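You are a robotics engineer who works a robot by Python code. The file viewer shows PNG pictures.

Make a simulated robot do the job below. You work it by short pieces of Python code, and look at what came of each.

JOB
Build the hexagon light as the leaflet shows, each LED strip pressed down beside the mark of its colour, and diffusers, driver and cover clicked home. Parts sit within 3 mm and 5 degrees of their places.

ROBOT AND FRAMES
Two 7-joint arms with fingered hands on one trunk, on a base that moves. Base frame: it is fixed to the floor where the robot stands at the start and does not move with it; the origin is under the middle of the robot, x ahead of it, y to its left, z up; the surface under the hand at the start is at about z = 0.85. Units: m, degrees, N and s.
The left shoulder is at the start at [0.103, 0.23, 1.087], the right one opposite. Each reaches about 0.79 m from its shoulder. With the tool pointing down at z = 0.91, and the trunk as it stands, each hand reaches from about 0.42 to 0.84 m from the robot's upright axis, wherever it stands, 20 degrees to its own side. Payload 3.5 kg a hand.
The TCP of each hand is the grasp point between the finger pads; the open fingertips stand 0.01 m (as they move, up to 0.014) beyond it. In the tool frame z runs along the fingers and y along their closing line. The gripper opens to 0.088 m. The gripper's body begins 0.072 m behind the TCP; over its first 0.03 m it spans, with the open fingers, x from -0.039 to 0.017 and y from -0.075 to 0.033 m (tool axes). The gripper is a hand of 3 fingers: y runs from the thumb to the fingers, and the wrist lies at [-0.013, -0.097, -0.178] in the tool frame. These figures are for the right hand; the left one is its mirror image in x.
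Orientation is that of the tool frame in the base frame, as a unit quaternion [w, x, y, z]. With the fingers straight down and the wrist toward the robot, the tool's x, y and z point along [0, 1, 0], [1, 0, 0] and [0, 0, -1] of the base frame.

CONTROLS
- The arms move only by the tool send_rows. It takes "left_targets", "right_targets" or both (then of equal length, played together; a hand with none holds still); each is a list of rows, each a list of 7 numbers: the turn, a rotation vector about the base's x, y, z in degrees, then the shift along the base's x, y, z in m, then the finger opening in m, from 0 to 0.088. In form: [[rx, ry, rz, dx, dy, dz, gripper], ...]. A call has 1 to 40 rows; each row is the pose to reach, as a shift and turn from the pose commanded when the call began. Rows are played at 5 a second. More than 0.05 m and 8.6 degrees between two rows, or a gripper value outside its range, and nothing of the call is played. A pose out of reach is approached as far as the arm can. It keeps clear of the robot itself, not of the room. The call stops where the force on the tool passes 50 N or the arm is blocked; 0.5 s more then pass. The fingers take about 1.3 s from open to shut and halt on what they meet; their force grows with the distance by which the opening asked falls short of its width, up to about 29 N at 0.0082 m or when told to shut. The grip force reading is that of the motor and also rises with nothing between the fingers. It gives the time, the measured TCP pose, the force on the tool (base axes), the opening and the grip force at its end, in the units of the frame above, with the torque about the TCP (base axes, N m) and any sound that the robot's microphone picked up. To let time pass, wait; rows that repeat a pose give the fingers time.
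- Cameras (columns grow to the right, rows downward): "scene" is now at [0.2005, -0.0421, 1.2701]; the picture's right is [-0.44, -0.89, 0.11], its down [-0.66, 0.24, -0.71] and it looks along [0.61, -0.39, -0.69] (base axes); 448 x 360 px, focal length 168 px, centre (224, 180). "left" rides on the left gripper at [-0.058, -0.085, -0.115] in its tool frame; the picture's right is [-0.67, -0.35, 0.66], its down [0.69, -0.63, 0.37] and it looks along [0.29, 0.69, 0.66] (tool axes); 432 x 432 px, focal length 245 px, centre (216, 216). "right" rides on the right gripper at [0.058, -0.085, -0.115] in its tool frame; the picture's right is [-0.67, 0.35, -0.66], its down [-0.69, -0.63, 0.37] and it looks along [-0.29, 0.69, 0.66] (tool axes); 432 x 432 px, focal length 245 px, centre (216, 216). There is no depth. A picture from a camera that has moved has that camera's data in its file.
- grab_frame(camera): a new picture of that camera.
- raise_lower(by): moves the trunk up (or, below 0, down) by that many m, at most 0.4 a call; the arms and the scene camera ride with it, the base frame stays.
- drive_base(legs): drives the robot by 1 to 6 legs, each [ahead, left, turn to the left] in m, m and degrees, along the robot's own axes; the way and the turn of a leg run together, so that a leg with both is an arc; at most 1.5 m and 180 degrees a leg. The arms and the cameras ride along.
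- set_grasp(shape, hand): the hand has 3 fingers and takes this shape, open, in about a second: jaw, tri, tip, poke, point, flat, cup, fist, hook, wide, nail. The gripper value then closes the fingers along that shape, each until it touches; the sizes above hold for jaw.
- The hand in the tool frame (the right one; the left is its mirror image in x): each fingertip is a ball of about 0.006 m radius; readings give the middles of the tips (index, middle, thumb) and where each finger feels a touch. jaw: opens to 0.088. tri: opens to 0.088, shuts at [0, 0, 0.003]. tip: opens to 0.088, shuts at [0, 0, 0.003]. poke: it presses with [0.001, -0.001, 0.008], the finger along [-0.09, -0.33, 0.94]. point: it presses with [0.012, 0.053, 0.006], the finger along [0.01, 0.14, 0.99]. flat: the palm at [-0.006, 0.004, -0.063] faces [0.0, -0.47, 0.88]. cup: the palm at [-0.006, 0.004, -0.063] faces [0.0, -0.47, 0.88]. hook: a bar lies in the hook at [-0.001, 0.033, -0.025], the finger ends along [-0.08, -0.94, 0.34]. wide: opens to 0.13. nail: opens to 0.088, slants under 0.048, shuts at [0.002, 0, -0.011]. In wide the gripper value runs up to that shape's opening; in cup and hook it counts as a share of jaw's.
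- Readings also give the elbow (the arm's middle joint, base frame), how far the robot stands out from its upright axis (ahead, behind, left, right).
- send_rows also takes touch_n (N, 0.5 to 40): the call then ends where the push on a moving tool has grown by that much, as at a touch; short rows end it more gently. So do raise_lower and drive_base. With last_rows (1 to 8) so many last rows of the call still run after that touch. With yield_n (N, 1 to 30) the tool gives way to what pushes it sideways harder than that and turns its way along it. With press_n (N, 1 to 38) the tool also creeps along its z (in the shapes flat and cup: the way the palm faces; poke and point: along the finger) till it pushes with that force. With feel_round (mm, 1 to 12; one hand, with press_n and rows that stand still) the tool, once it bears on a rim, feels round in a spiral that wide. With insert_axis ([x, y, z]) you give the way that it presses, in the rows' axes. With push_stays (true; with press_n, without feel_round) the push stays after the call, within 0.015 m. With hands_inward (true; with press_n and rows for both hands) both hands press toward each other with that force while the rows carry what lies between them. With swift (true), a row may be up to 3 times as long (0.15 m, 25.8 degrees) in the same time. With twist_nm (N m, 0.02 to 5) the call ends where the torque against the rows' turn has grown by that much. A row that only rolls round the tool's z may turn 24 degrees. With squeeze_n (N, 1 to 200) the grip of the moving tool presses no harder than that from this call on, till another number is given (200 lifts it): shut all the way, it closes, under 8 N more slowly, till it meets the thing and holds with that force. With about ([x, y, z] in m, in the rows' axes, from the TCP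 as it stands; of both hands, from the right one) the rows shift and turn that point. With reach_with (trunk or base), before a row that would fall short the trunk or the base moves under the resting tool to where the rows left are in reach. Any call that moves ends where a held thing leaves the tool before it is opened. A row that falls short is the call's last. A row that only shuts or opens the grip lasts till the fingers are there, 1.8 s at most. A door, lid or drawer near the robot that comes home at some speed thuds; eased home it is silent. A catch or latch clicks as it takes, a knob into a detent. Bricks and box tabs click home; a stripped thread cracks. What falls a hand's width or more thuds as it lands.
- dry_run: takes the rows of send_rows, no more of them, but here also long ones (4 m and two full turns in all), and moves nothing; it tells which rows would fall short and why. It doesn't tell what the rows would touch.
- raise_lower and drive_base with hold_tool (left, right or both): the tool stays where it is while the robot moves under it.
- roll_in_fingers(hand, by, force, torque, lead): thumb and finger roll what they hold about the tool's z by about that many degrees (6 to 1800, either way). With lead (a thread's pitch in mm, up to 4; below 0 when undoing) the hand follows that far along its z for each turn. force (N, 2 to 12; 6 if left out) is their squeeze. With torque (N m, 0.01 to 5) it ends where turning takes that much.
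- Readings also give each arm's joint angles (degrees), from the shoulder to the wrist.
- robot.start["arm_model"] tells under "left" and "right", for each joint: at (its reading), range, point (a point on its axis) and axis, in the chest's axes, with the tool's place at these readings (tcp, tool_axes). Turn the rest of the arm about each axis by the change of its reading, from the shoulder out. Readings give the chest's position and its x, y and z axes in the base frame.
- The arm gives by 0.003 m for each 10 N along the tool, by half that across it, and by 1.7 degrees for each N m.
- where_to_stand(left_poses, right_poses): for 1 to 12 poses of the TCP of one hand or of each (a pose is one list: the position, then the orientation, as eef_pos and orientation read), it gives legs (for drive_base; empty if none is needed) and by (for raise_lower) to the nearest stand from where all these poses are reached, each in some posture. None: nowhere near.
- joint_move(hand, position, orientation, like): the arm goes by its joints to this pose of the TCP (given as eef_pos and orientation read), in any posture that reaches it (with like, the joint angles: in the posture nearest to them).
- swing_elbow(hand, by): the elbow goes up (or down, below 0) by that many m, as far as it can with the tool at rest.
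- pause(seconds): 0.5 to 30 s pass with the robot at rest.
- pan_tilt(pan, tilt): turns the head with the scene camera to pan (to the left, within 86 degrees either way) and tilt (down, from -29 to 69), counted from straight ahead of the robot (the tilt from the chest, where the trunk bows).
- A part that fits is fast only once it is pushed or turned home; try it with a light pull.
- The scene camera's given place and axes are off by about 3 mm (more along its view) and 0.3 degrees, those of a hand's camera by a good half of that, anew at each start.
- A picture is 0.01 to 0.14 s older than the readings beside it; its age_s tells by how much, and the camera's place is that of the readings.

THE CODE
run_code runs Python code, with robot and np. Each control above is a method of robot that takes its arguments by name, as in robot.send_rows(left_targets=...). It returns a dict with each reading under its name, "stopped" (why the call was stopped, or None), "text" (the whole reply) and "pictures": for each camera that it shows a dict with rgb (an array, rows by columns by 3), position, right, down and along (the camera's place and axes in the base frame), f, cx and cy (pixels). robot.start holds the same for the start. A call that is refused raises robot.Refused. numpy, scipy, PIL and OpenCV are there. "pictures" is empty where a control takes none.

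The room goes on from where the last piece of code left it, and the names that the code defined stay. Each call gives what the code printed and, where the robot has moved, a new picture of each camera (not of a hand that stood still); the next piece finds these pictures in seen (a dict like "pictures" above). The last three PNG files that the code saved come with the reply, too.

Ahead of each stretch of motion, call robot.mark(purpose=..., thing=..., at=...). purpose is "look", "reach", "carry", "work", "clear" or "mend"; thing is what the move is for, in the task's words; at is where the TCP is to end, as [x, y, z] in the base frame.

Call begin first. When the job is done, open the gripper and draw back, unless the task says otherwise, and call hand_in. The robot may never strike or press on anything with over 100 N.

Request:
begin()

```text
The code runs in /workdir/runs/start0.
time_s: 0.0
left_eef_pos: [0.465, 0.0413, 1.1409]
left_orientation: [-0.001, 0.707, 0.707, -0.001]
left_wrist_force: [0.2, -0.7, 0.4]
left_torque: [0.03, 0.01, -0.03]
left_width: 0.0876
left_finger_force: 0.1
left_shape: jaw
left_fingertips: [[-0.0047, 0.0489, 0.002], [0.0092, 0.0498, 0.0027], [0.0004, -0.0504, 0.0014]]
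left_joint angles: [136.7, 56.0, -74.7, 107.9, 130.4, -113.1, 119.6]
left_elbow: [0.3221, 0.3342, 1.2729]
right_eef_pos: [0.3932, -0.3418, 1.08]
right_orientation: [-0.002, 0.707, 0.707, 0.0]
right_wrist_force: [0.2, 0.6, -0.1]
right_torque: [0.0, -0.03, 0.0]
right_width: 0.0877
right_finger_force: 0.1
right_shape: jaw
right_fingertips: [[0.005, 0.049, 0.0022], [-0.0088, 0.0506, 0.0028], [-0.0002, -0.0499, 0.0002]]
right_joint angles: [55.5, 145.8, -26.0, 130.2, 139.8, -55.9, 42.0]
right_elbow: [0.0154, -0.4334, 1.2772]
trunk travel left (down, up): [-0.15, 0.305]
robot x, y, heading: [-0.002, -0.0, 0.1]
stands out: [0.53, 0.234, 0.389, 0.51]
chest position: [0.0459, 0.0003, 1.0673]
chest axes: [[0.9696, 0.0002, -0.2446], [0.0, 1.0, 0.0009], [0.2446, -0.0009, 0.9696]]
head pan, tilt: [-27.1, 31.4]
at 0 s; pictures: scene, right, left
```

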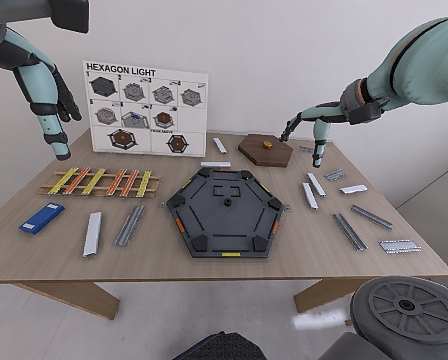

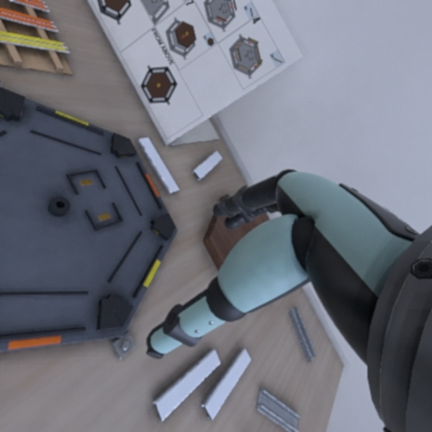

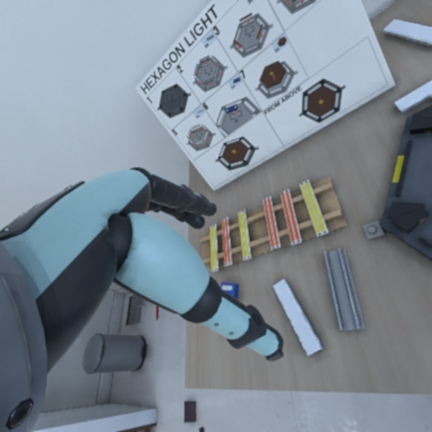

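```python
from PIL import Image
import cv2, json
print(robot.start.keys())
print(robot.start['text'])
for k,v in robot.start['pictures'].items():
    print(k,{a:(b if a!='rgb' else b.shape) for a,b in v.items()})
print(json.dumps(robot.start['arm_model'],default=str))
def up(pic,name,box=None,s=3):
    a=pic['rgb'] if isinstance(pic,dict) else pic
    if box: a=a[box[1]:box[3],box[0]:box[2]]
    b=cv2.resize(np.asarray(a).astype(np.uint8),None,fx=s,fy=s,interpolation=cv2.INTER_CUBIC)
    Image.fromarray(b).save(name)
P0=robot.start['pictures']
up(P0['scene'],'s.png',s=3)
up(P0['left'],'l.png',(120,0,432,216),s=4)
up(P0['right'],'r.png',s=3)
```

```text
dict_keys(['stopped', 'text', 'time_s', 'left_eef_pos', 'left_orientation', 'left_wrist_force', 'left_torque', 'left_width', 'left_finger_force', 'left_shape', 'left_fingertips', 'left_joint angles', 'left_elbow', 'right_eef_pos', 'right_orientation', 'right_wrist_force', 'right_torque', 'right_width', 'right_finger_force', 'right_shape', 'right_fingertips', 'right_joint angles', 'right_elbow', 'trunk travel left (down, up)', 'robot x, y, heading', 'stands out', 'chest position', 'chest axes', 'head pan, tilt', 'pictures', 'arm_model'])
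time_s: 0.0
left_eef_pos: [0.465, 0.0413, 1.1409]
left_orientation: [-0.001, 0.707, 0.707, -0.001]
left_wrist_force: [0.2, -0.7, 0.4]
left_torque: [0.03, 0.01, -0.03]
left_width: 0.0876
left_finger_force: 0.1
left_shape: jaw
left_fingertips: [[-0.0047, 0.0489, 0.002], [0.0092, 0.0498, 0.0027], [0.0004, -0.0504, 0.0014]]
left_joint angles: [136.7, 56.0, -74.7, 107.9, 130.4, -113.1, 119.6]
left_elbow: [0.3221, 0.3342, 1.2729]
right_eef_pos: [0.3932, -0.3418, 1.08]
right_orientation: [-0.002, 0.707, 0.707, 0.0]
right_wrist_force: [0.2, 0.6, -0.1]
right_torque: [0.0, -0.03, 0.0]
right_width: 0.0877
right_finger_force: 0.1
right_shape: jaw
right_fingertips: [[0.005, 0.049, 0.0022], [-0.0088, 0.0506, 0.0028], [-0.0002, -0.0499, 0.0002]]
right_joint angles: [55.5, 145.8, -26.0, 130.2, 139.8, -55.9, 42.0]
right_elbow: [0.0154, -0.4334, 1.2772]
trunk travel left (down, up): [-0.15, 0.305]
robot x, y, heading: [-0.002, -0.0, 0.1]
stands out: [0.53, 0.234, 0.389, 0.51]
chest position: [0.0459, 0.0003, 1.0673]
chest axes: [[0.9696, 0.0002, -0.2446], [0.0, 1.0, 0.0009], [0.2446, -0.0009, 0.9696]]
head pan, tilt: [-27.1, 31.4]
scene {'position': array([ 0.2005, -0.0421,  1.2701]), 'right': array([-0.442 , -0.8902,  0.1107]), 'down': array([-0.6582,  0.238 , -0.7143]), 'along': array([ 0.6095, -0.3886, -0.691 ]), 'f': 167.7, 'cx': 224.0, 'cy': 180.0, 'age_s': 0.039, 'rgb': (360, 448, 3)}
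right {'position': array([ 0.3069, -0.283 ,  1.1967]), 'right': array([ 0.3488, -0.6711,  0.6543]), 'down': array([-0.6302, -0.6846, -0.3663]), 'along': array([ 0.6938, -0.2844, -0.6616]), 'f': 244.9, 'cx': 216.0, 'cy': 216.0, 'age_s': 0.028, 'rgb': (432, 432, 3)}
left {'position': array([ 0.3799, -0.017 ,  1.2566]), 'right': array([-0.3484, -0.6694, -0.6561]), 'down': array([-0.6297,  0.6856, -0.3652]), 'along': array([ 0.6943,  0.2859, -0.6605]), 'f': 244.9, 'cx': 216.0, 'cy': 216.0, 'age_s': 0.056, 'rgb': (432, 432, 3)}
{"left": {"at": [136.67, 56.01, -74.71, 107.87, 130.36, -113.09, 119.61], "range": [[-66.0, 170.0], [-23.0, 147.0], [-147.0, 147.0], [2.0, 144.0], [-164.0, 164.0], [-164.0, 164.0], [-172.0, 172.0]], "point": [[0.0367, 0.1739, 0.0005], [0.0503, 0.2312, 0.0333], [0.0984, 0.2702, 0.0991], [0.2171, 0.3352, 0.2633], [0.2381, 0.2485, 0.2986], [0.2474, 0.0561, 0.324], [0.2903, 0.056, 0.2896]], "axis": [[0.0006, -0.9556, -0.2947], [-0.7293, -0.2021, 0.6537], [-0.5326, -0.432, -0.7278], [0.8167, -0.0368, -0.5758], [-0.0477, 0.9902, -0.1311], [-0.8613, 0.4272, -0.2751], [-0.7801, 0.0008, 0.6256]], "slides": [false, false, false, false, false, false, false], "tcp": [0.3851, 0.0432, 0.1756], "tool_axes": [[-0.0002, 1.0, -0.0016], [0.9691, 0.0006, 0.2465], [0.2465, -0.0015, -0.9691]]}, "right": {"at": [55.47, 145.76, -26.03, 130.23, 139.75, -55.89, 42.0], "range": [[-66.0, 170.0], [-23.0, 147.0], [-147.0, 147.0], [2.0, 144.0], [-164.0, 164.0], [-164.0, 164.0], [-172.0, 172.0]], "point": [[0.0366, -0.1721, 0.0008], [0.053, -0.2369, 0.0091], [0.0065, -0.2949, 0.0604], [-0.0794, -0.4331, 0.1975], [0.0097, -0.4182, 0.23], [0.1916, -0.3524, 0.2485], [0.2345, -0.3524, 0.2141]], "axis": [[-0.0011, -0.9551, 0.2963], [-0.5646, -0.244, -0.7885], [-0.5154, -0.6419, 0.5677], [-0.3315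, 0.7603, 0.5586], [0.9362, 0.3385, 0.095], [0.7527, -0.6434, 0.1393], [0.78, -0.0003, -0.6258]], "slides": [false, false, false, false, false, false, false], "tcp": [0.3293, -0.3398, 0.1], "tool_axes": [[0.0, 1.0, -0.0006], [0.9692, 0.0002, 0.2463], [0.2463, -0.0005, -0.9692]]}}
at 0 s; pictures: s.png, l.png, r.png
```

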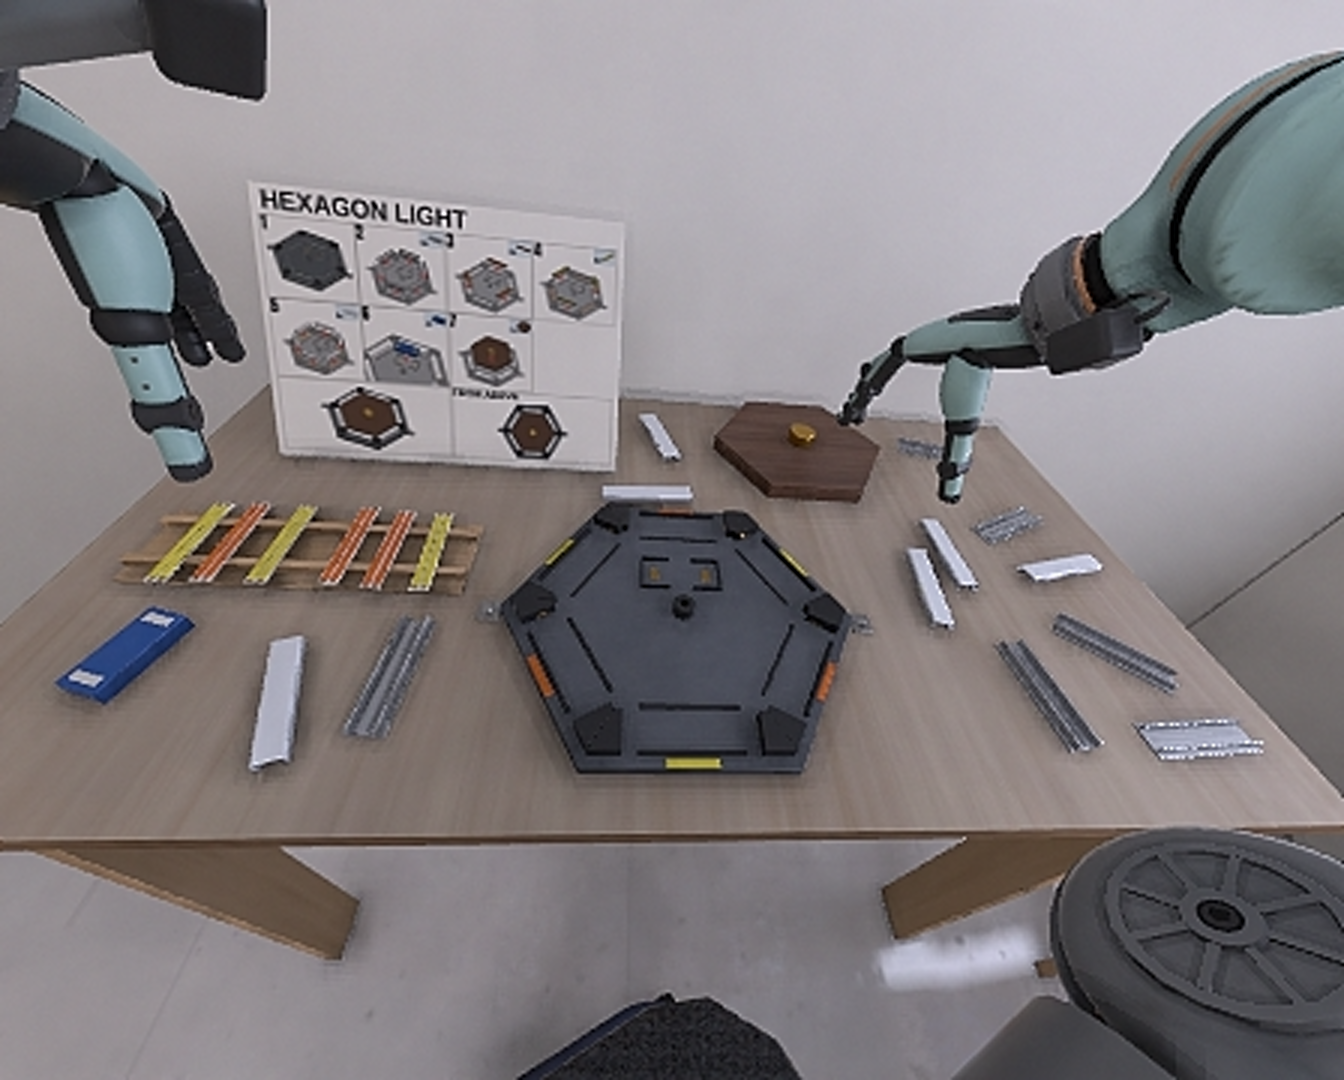

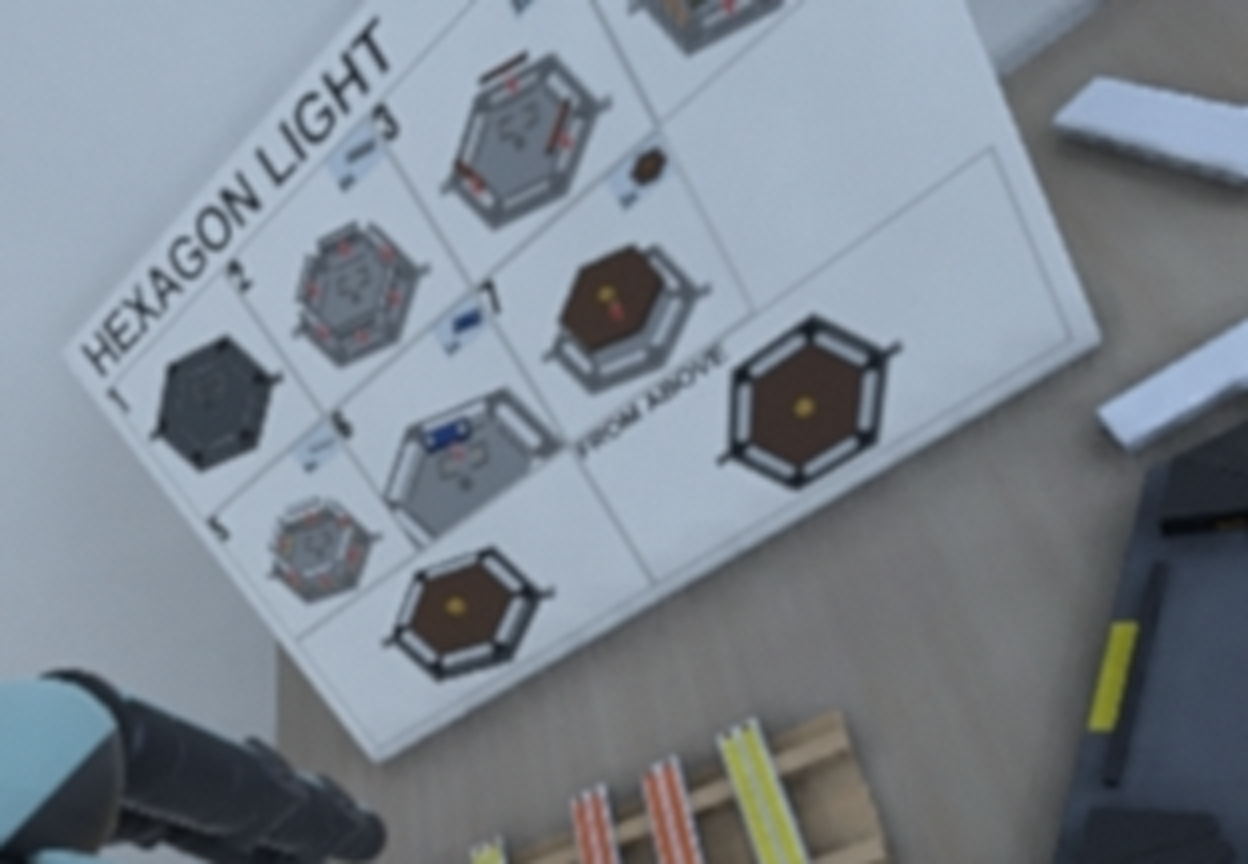

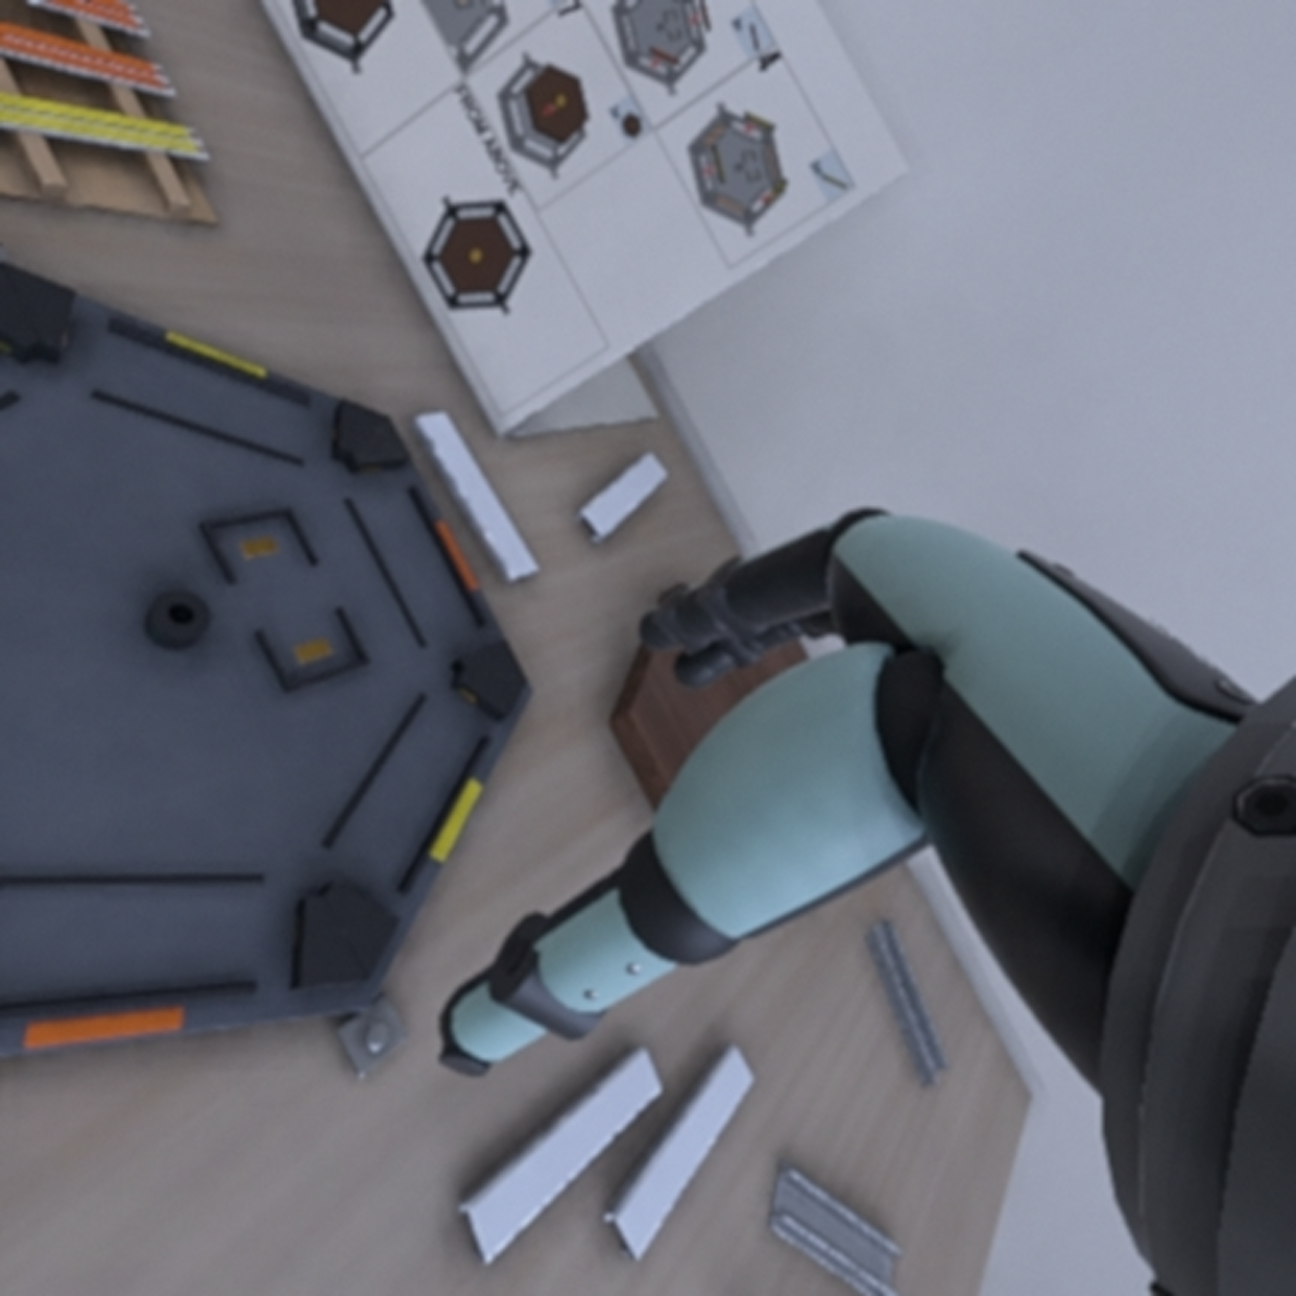

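```python
from scipy.spatial.transform import Rotation as Rot
np.set_printoptions(precision=4,suppress=True,linewidth=160)
def ray(p,u,v):
    return np.array(p['along'])+np.array(p['right'])*(u-p['cx'])/p['f']+np.array(p['down'])*(v-p['cy'])/p['f']
def px2(p,u,v,z):
    d=ray(p,u,v); o=np.array(p['position']); return o+d*(z-o[2])/d[2]
def proj(p,X):
    X=np.asarray(X,float)-np.array(p['position'])
    a=X@np.array(p['along'])
    return np.stack([p['cx']+p['f']*(X@np.array(p['right']))/a,p['cy']+p['f']*(X@np.array(p['down']))/a],-1)
def tri(obs):
    A=np.zeros((3,3));b=np.zeros(3)
    for p,u,v in obs:
        d=ray(p,u,v);d/=np.linalg.norm(d);M=np.eye(3)-np.outer(d,d);A+=M;b+=M@np.array(p['position'])
    X=np.linalg.solve(A,b)
    return X,[proj(p,X)-[u,v] for p,u,v in obs]
def rect(p,c,z,ang=0,w=1.0,h=0.7,res=0.001,grid=0.05,name=None):
    # top view: image up = direction ang (deg), centre c
    a=np.radians(ang); f=np.array([np.cos(a),np.sin(a)]); r=np.array([np.sin(a),-np.cos(a)])
    W=int(round(w/res));H=int(round(h/res))
    uu,vv=np.meshgrid(np.arange(W)+.5,np.arange(H)+.5)
    XY=np.array(c[:2])+((uu-W/2)*res)[...,None]*r+((H/2-vv)*res)[...,None]*f
    X=np.dstack([XY,np.full((H,W),z)])
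    q=proj(p,X)-0.5
    dep=(X-np.array(p['position']))@np.array(p['along'])
    q[dep<=0.01]=-100
    im=cv2.remap(np.asarray(p['rgb']).astype(np.uint8),q[...,0].astype(np.float32),q[...,1].astype(np.float32),cv2.INTER_CUBIC)
    if grid:
        for k in range(-int(w/2/grid),int(w/2/grid)+1):
            x=int(W/2+k*grid/res); cv2.line(im,(x,0),(x,8),(255,0,0),1); cv2.putText(im,'%d'%round(k*grid*1000),(x+2,20),0,0.4,(255,0,0),1)
            for j in range(-int(h/2/grid),int(h/2/grid)+1):
                y=int(H/2-j*grid/res); cv2.circle(im,(x,y),1,(255,0,0),-1)
        for j in range(-int(h/2/grid),int(h/2/grid)+1):
            y=int(H/2-j*grid/res); cv2.putText(im,'%d'%round(j*grid*1000),(2,y),0,0.4,(255,0,0),1)
    if name: Image.fromarray(im).save(name)
    return im
S=P0['scene']
for n,(u,v) in dict(fl=(0,845),fr=(1344,830),bl=(270,388),br=(1000,427),ctr=(683,608)).items():
    print(n,px2(S,u/3,v/3,0.85))
print(tri([(S,683/3,604/3),(P0['right'],181/3,614/3)]))
print(tri([(S,1000/3,427/3),(P0['right'],1032/3,1097/3)]))
print(tri([(S,613/3,470/3),(P0['right'],502/3,435/3),(P0['left'],120+1100/4,343/4)]))
rect(S,(0.5,-0.2),0.85,ang=-27,w=1.4,h=0.9,res=0.001,name='a.png');
```

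```text
fl [0.465  0.2699 0.85  ]
fr [ 0.042  -0.6758  0.85  ]
bl [1.0662 0.1448 0.85  ]
br [ 0.6305 -0.9791  0.85  ]
ctr [ 0.4739 -0.2432  0.85  ]
(array([ 0.4573, -0.2309,  0.8807]), [array([0.1822, 0.2547]), array([ 0.4074, -0.7066])])
(array([ 0.5457, -0.7949,  0.9326]), [array([0.0615, 0.0082]), array([ 0.0141, -0.1565])])
(array([ 0.7098, -0.2584,  0.8567]), [array([0.3435, 0.8001]), array([ 0.1904, -0.9834]), array([-0.6032, -0.8977])])
at 0 s; pictures: a.png
```

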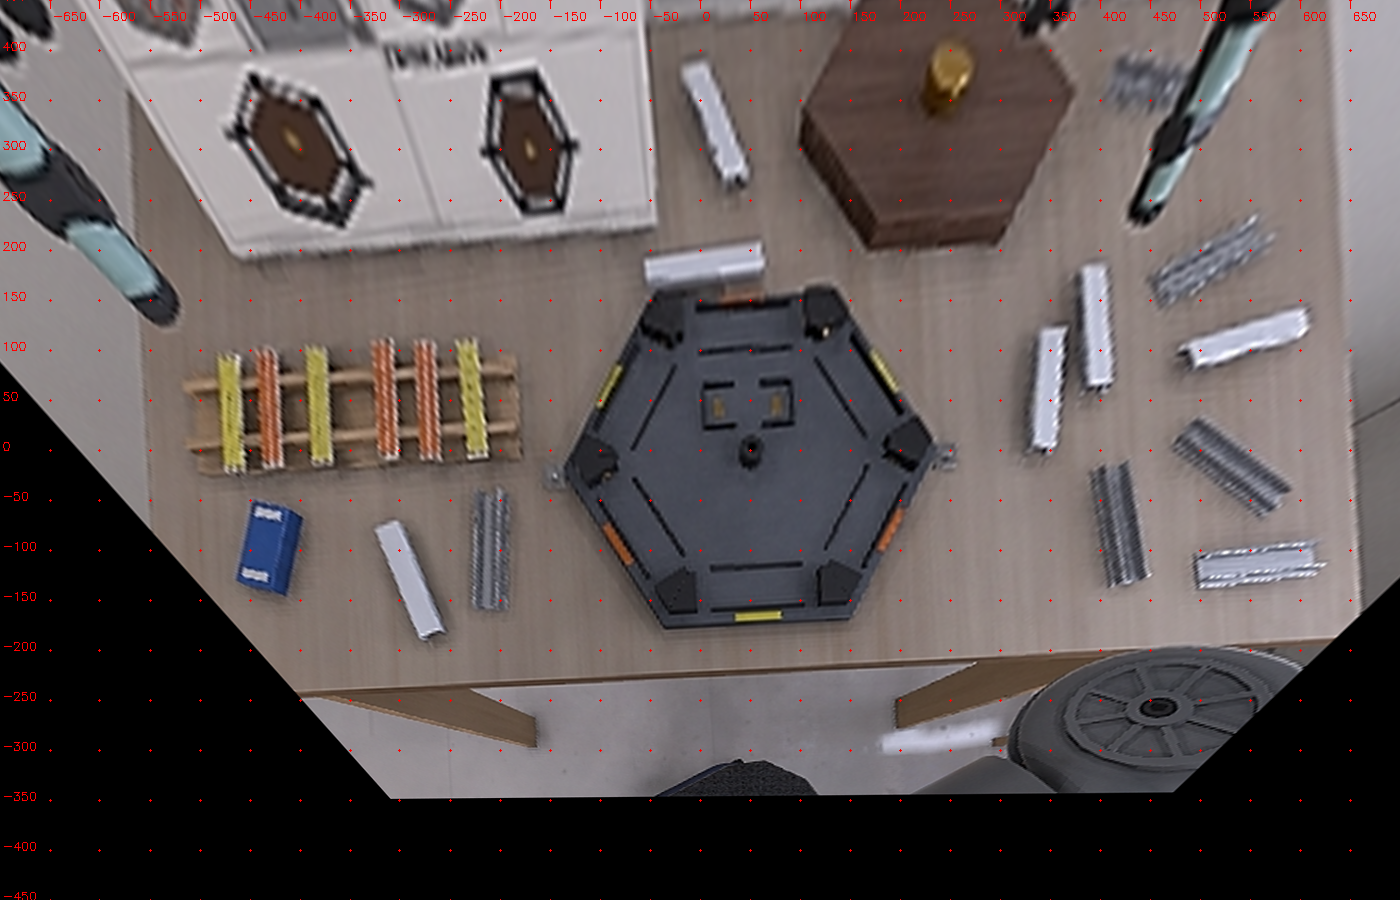

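```python
def avg(cam,n=6):
    ps=[robot.grab_frame(camera=cam)['pictures'][cam] for i in range(n)]
    p=dict(ps[-1]); p['rgb']=np.clip(np.mean([np.asarray(q['rgb'],float) for q in ps],0)+.5,0,255).astype(np.uint8)
    return p
S=avg('scene');L0=avg('left');R0=avg('right')
TL,e=tri([(S,248/3,181/3),(L0,120+62/4,350/4)]);print(TL,e)
BL,e=tri([(S,279/3,455/3),(L0,120+378/4,762/4)]);print(BL,e)
BR,e=tri([(S,613/3,470/3),(R0,502/3,435/3),(L0,120+1100/4,343/4)]);print(BR,e)
TR,e=tri([(S,627/3,222/3),(R0,908/3,170/3)]);print(TR,e)
def leaf(p,W=1400,H=1000):
    uu,vv=np.meshgrid((np.arange(W)+.5)/W,(np.arange(H)+.5)/H)
    X=(TL*(1-uu[...,None])+TR*uu[...,None])*(1-vv[...,None])+(BL*(1-uu[...,None])+BR*uu[...,None])*vv[...,None]
    q=proj(p,X)-.5
    return cv2.remap(p['rgb'],q[...,0].astype(np.float32),q[...,1].astype(np.float32),cv2.INTER_CUBIC)
Image.fromarray(leaf(L0)).save('a.png');Image.fromarray(leaf(R0)).save('b.png')
up(L0,'c.png',(190,160,432,380),s=5)
```

```text
[0.9929 0.0621 1.1203] [array([ 0.1632, -0.0405]), array([-0.0773,  0.2102])]
[0.877  0.1263 0.8532] [array([ 0.2311, -0.0316]), array([-0.1797,  0.197 ])]
[ 0.7098 -0.2584  0.8567] [array([0.3435, 0.8001]), array([ 0.1904, -0.9834]), array([-0.6032, -0.8977])]
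[ 0.8386 -0.3168  1.1171] [array([-0.1729,  1.1156]), array([ 2.0003, -1.2833])]
at 0 s; pictures: a.png, b.png, c.png
```

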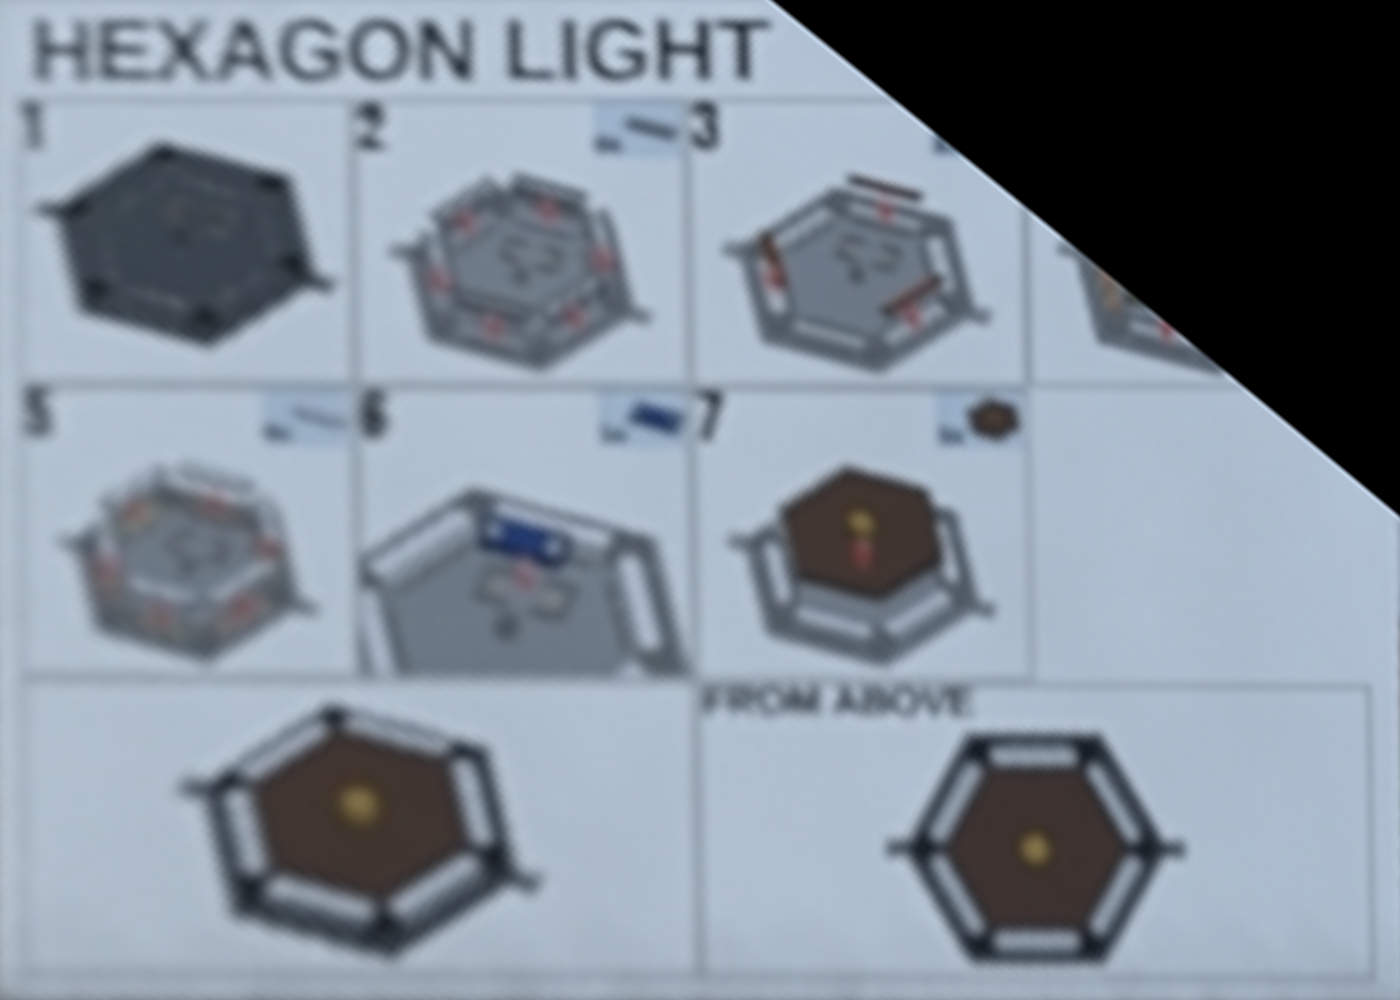

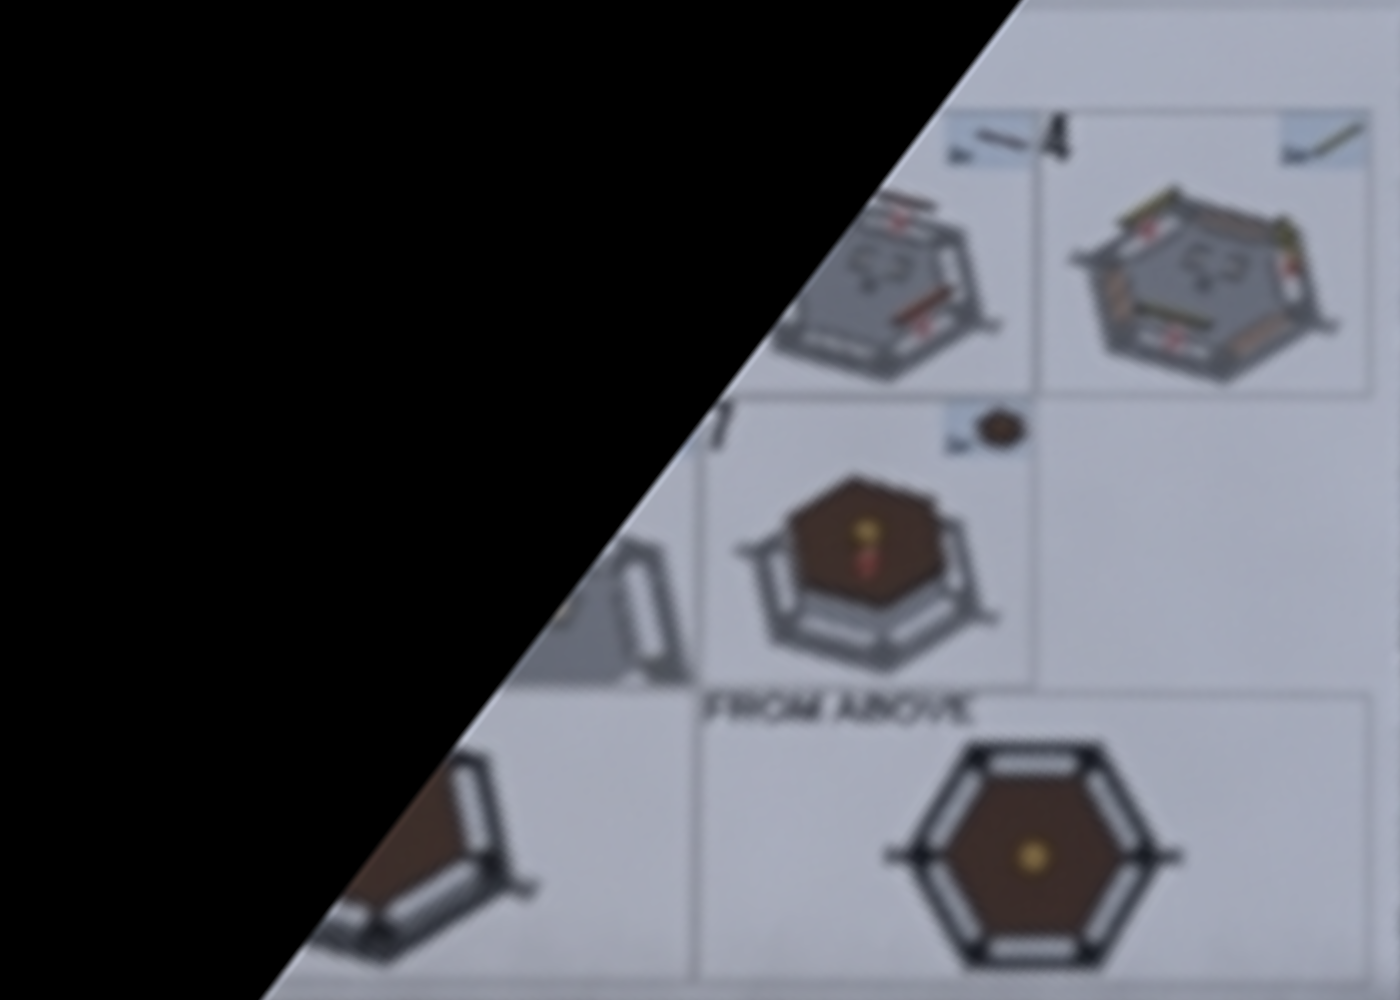

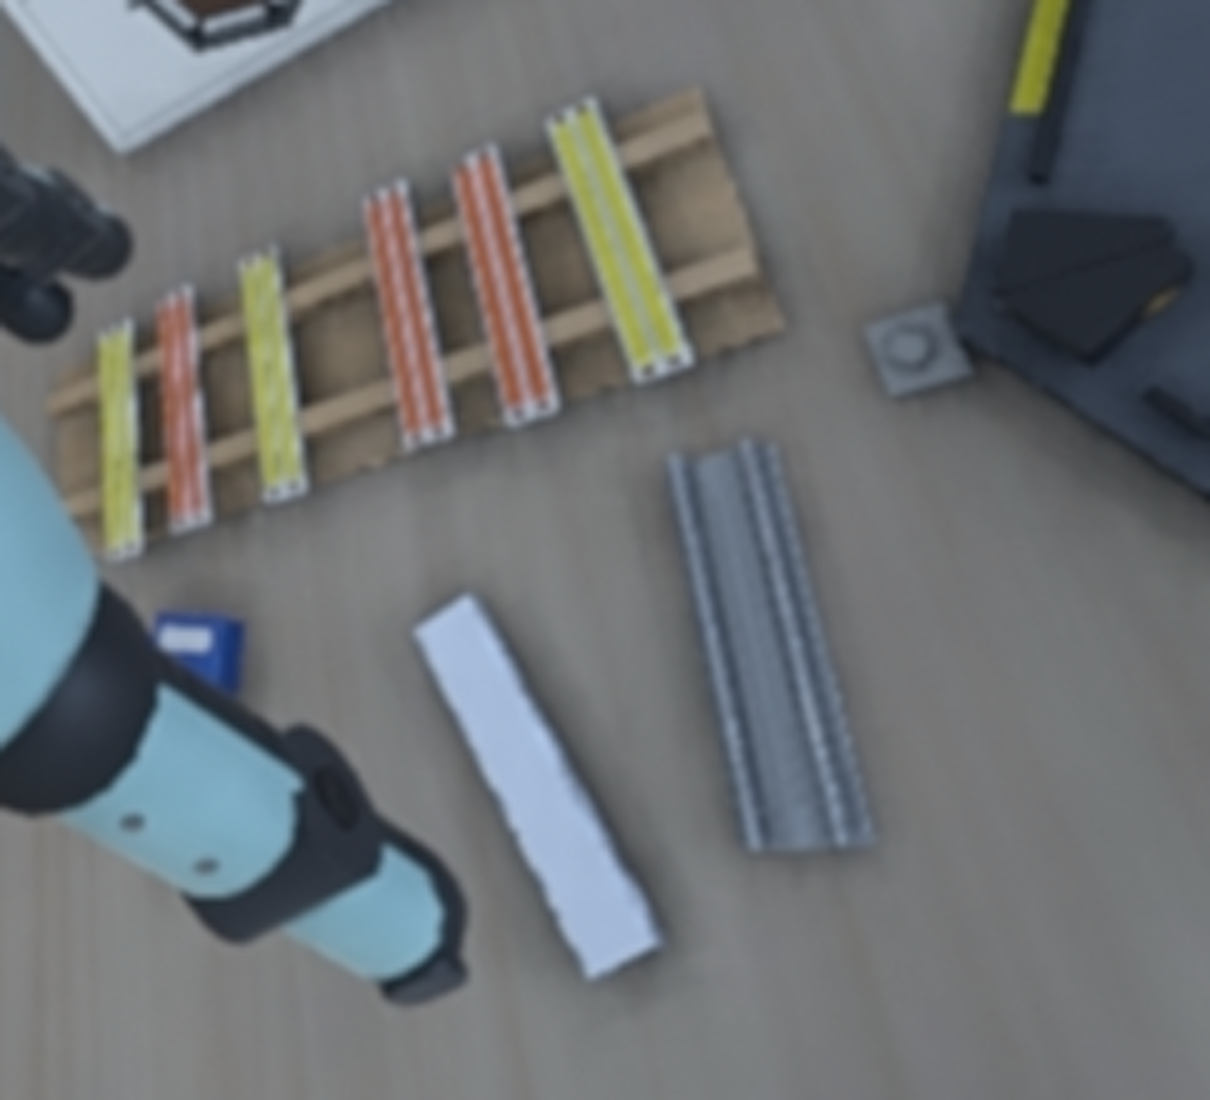

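```python
def blobs(p,kind,minA=4):
    a=p['rgb'].astype(float); r,g,b=a[...,0],a[...,1],a[...,2]
    sc={'y':(np.minimum(r,g)-b)-2*np.abs(r-g),'o':(r-g)+0.3*(g-b)-12}[kind]
    m=(sc>28).astype(np.uint8)
    n,lab,st,c=cv2.connectedComponentsWithStats(m)
    return [(round(c[i][0]+.5,2),round(c[i][1]+.5,2),int(st[i,4])) for i in range(1,n) if st[i,4]>=minA]
for nm,p in (('S',S),('L',L0),('R',R0)):
    print(nm,'y',blobs(p,'y'));print(nm,'o',blobs(p,'o'))
C0=(0.46,-0.233)
rect(S,C0,0.86,ang=-24,w=0.48,h=0.44,res=0.0004,name='a.png');
rect(R0,C0,0.86,ang=-24,w=0.48,h=0.44,res=0.0004,name='b.png');
up(S,'c.png',(300,130,448,270),s=8)
```

```text
S y [(np.float64(62.64), np.float64(180.84), 140), (np.float64(93.52), np.float64(181.68), 128), (np.float64(143.89), np.float64(183.88), 117), (np.float64(186.5), np.float64(184.05), 11), (np.float64(263.25), np.float64(186.5), 4), (np.float64(231.08), np.float64(254.46), 55)]
S o [(np.float64(267.77), np.float64(144.45), 22), (np.float64(76.61), np.float64(180.5), 171), (np.float64(115.96), np.float64(181.86), 152), (np.float64(129.1), np.float64(183.43), 151), (np.float64(67.75), np.float64(173.5), 4), (np.float64(55.83), np.float64(186.33), 6), (np.float64(179.88), np.float64(225.21), 42), (np.float64(275.53), np.float64(227.18), 34)]
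L y [(np.float64(398.2), np.float64(168.96), 160), (np.float64(315.79), np.float64(207.58), 146), (np.float64(310.84), np.float64(210.03), 154), (np.float64(243.14), np.float64(235.06), 247), (np.float64(212.49), np.float64(248.23), 195)]
L o [(np.float64(292.48), np.float64(216.17), 126), (np.float64(288.0), np.float64(217.94), 135), (np.float64(270.74), np.float64(223.37), 228), (np.float64(225.49), np.float64(241.71), 174)]
R y [(np.float64(30.82), np.float64(40.84), 583), (np.float64(71.89), np.float64(118.1), 103), (np.float64(152.04), np.float64(273.46), 170)]
R o [(np.float64(33.69), np.float64(3.1), 122), (np.float64(25.0), np.float64(17.75), 434), (np.float64(152.4), np.float64(185.14), 58), (np.float64(34.27), np.float64(342.42), 390)]
at 0 s; pictures: a.png, b.png, c.png
```

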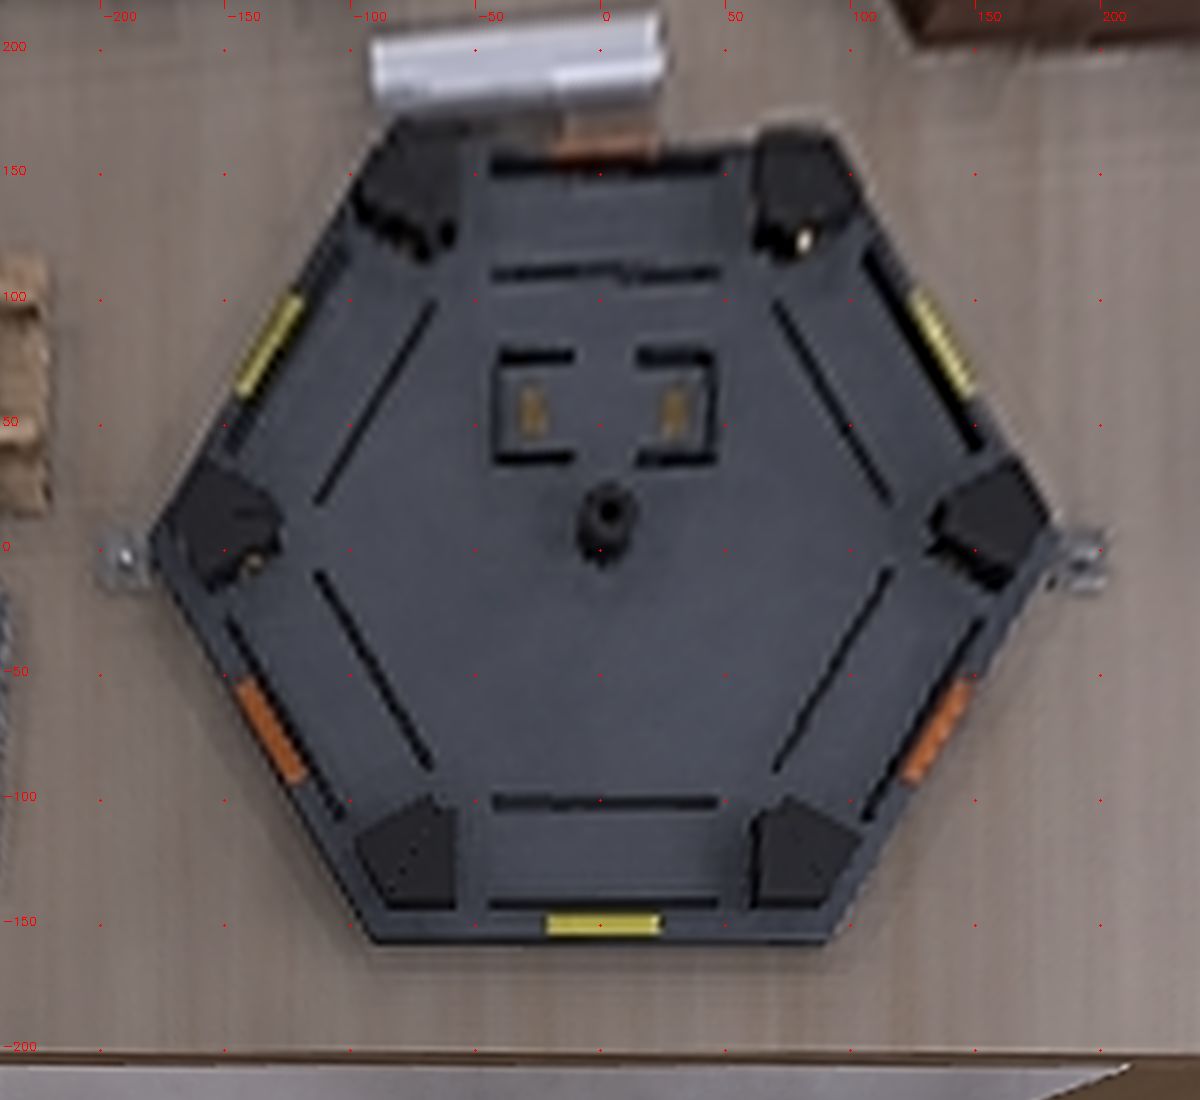

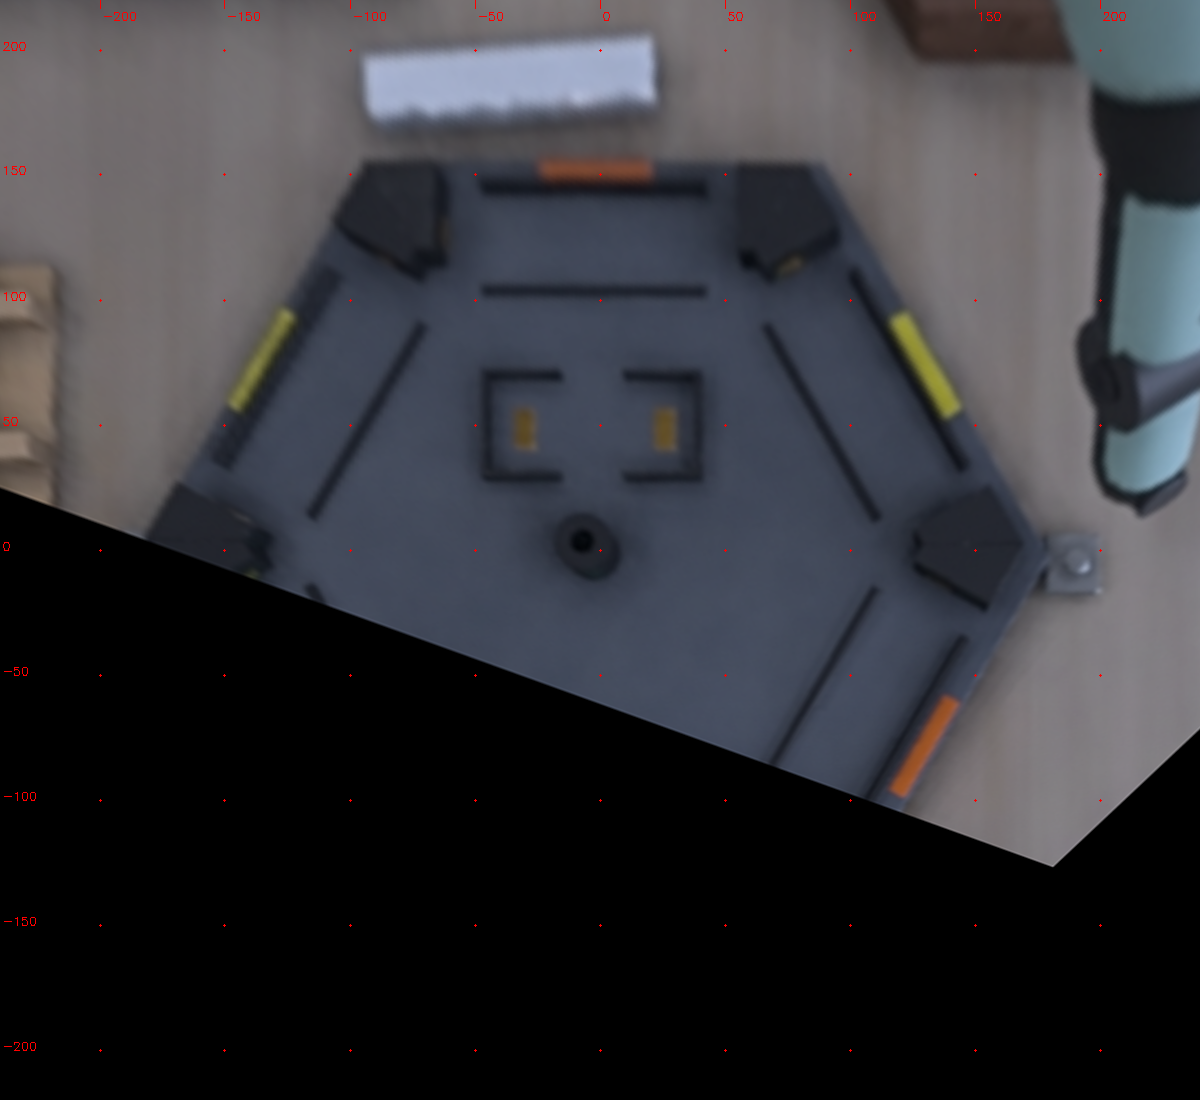

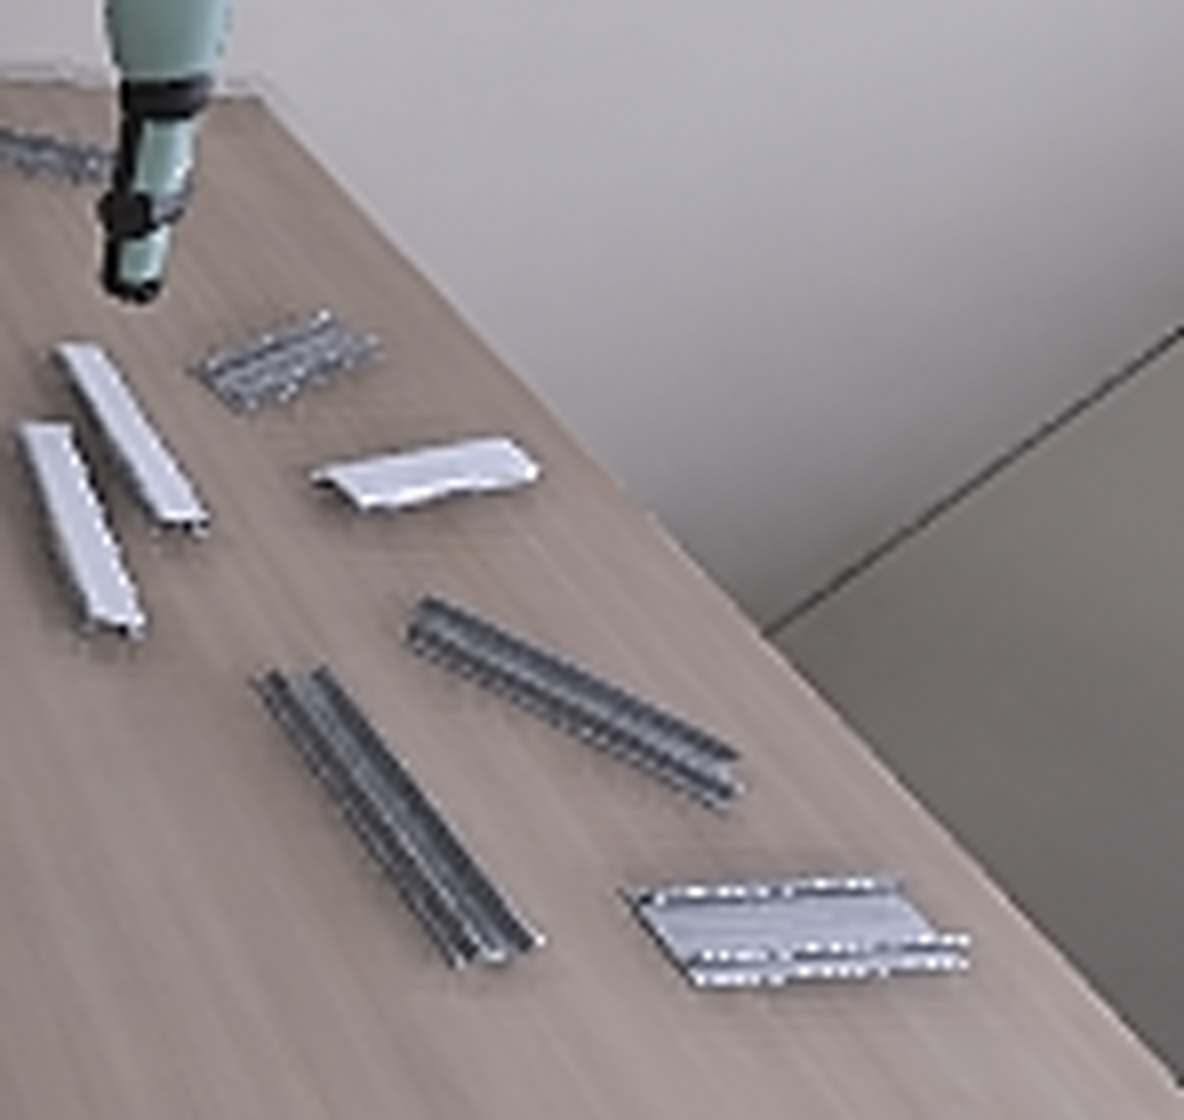

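```python
A0=-24.0
def T2W(r,f,z=0.86):
    a=np.radians(A0); return np.array([C0[0]+f*np.cos(a)+r*np.sin(a), C0[1]+f*np.sin(a)-r*np.cos(a), z])
def W2T(X):
    a=np.radians(A0); d=np.array(X[:2])-np.array(C0[:2]); return np.array([d[0]*np.sin(a)-d[1]*np.cos(a), d[0]*np.cos(a)+d[1]*np.sin(a)])
rect(S,T2W(0.3,0.1),0.86,ang=-24,w=0.8,h=0.7,res=0.0007,name='a.png');
rect(R0,T2W(0.3,0.1),0.86,ang=-24,w=0.8,h=0.7,res=0.0007,name='b.png');
a=rect(L0,T2W(-0.35,0.0),0.86,ang=-24,w=0.5,h=0.4,res=0.0007);
b=rect(S,T2W(-0.35,0.0),0.86,ang=-24,w=0.5,h=0.4,res=0.0007);
Image.fromarray(np.hstack([a,b])).save('c.png')
print('robot',W2T((0,0)))
for u,v in ((340,958),(358,903),(893,938),(883,890),(670,995)): print(W2T(px2(S,u/3,v/3,0)))
print(W2T(px2(S,670/3,995/3,0.3)))
```

```text
robot [-0.0258 -0.515 ]
[-0.5427 -0.1628]
[-0.5432 -0.0785]
[ 0.5445 -0.1629]
[ 0.5526 -0.0791]
[ 0.0723 -0.2353]
[ 0.039 -0.254]
at 0 s; pictures: a.png, b.png, c.png
```

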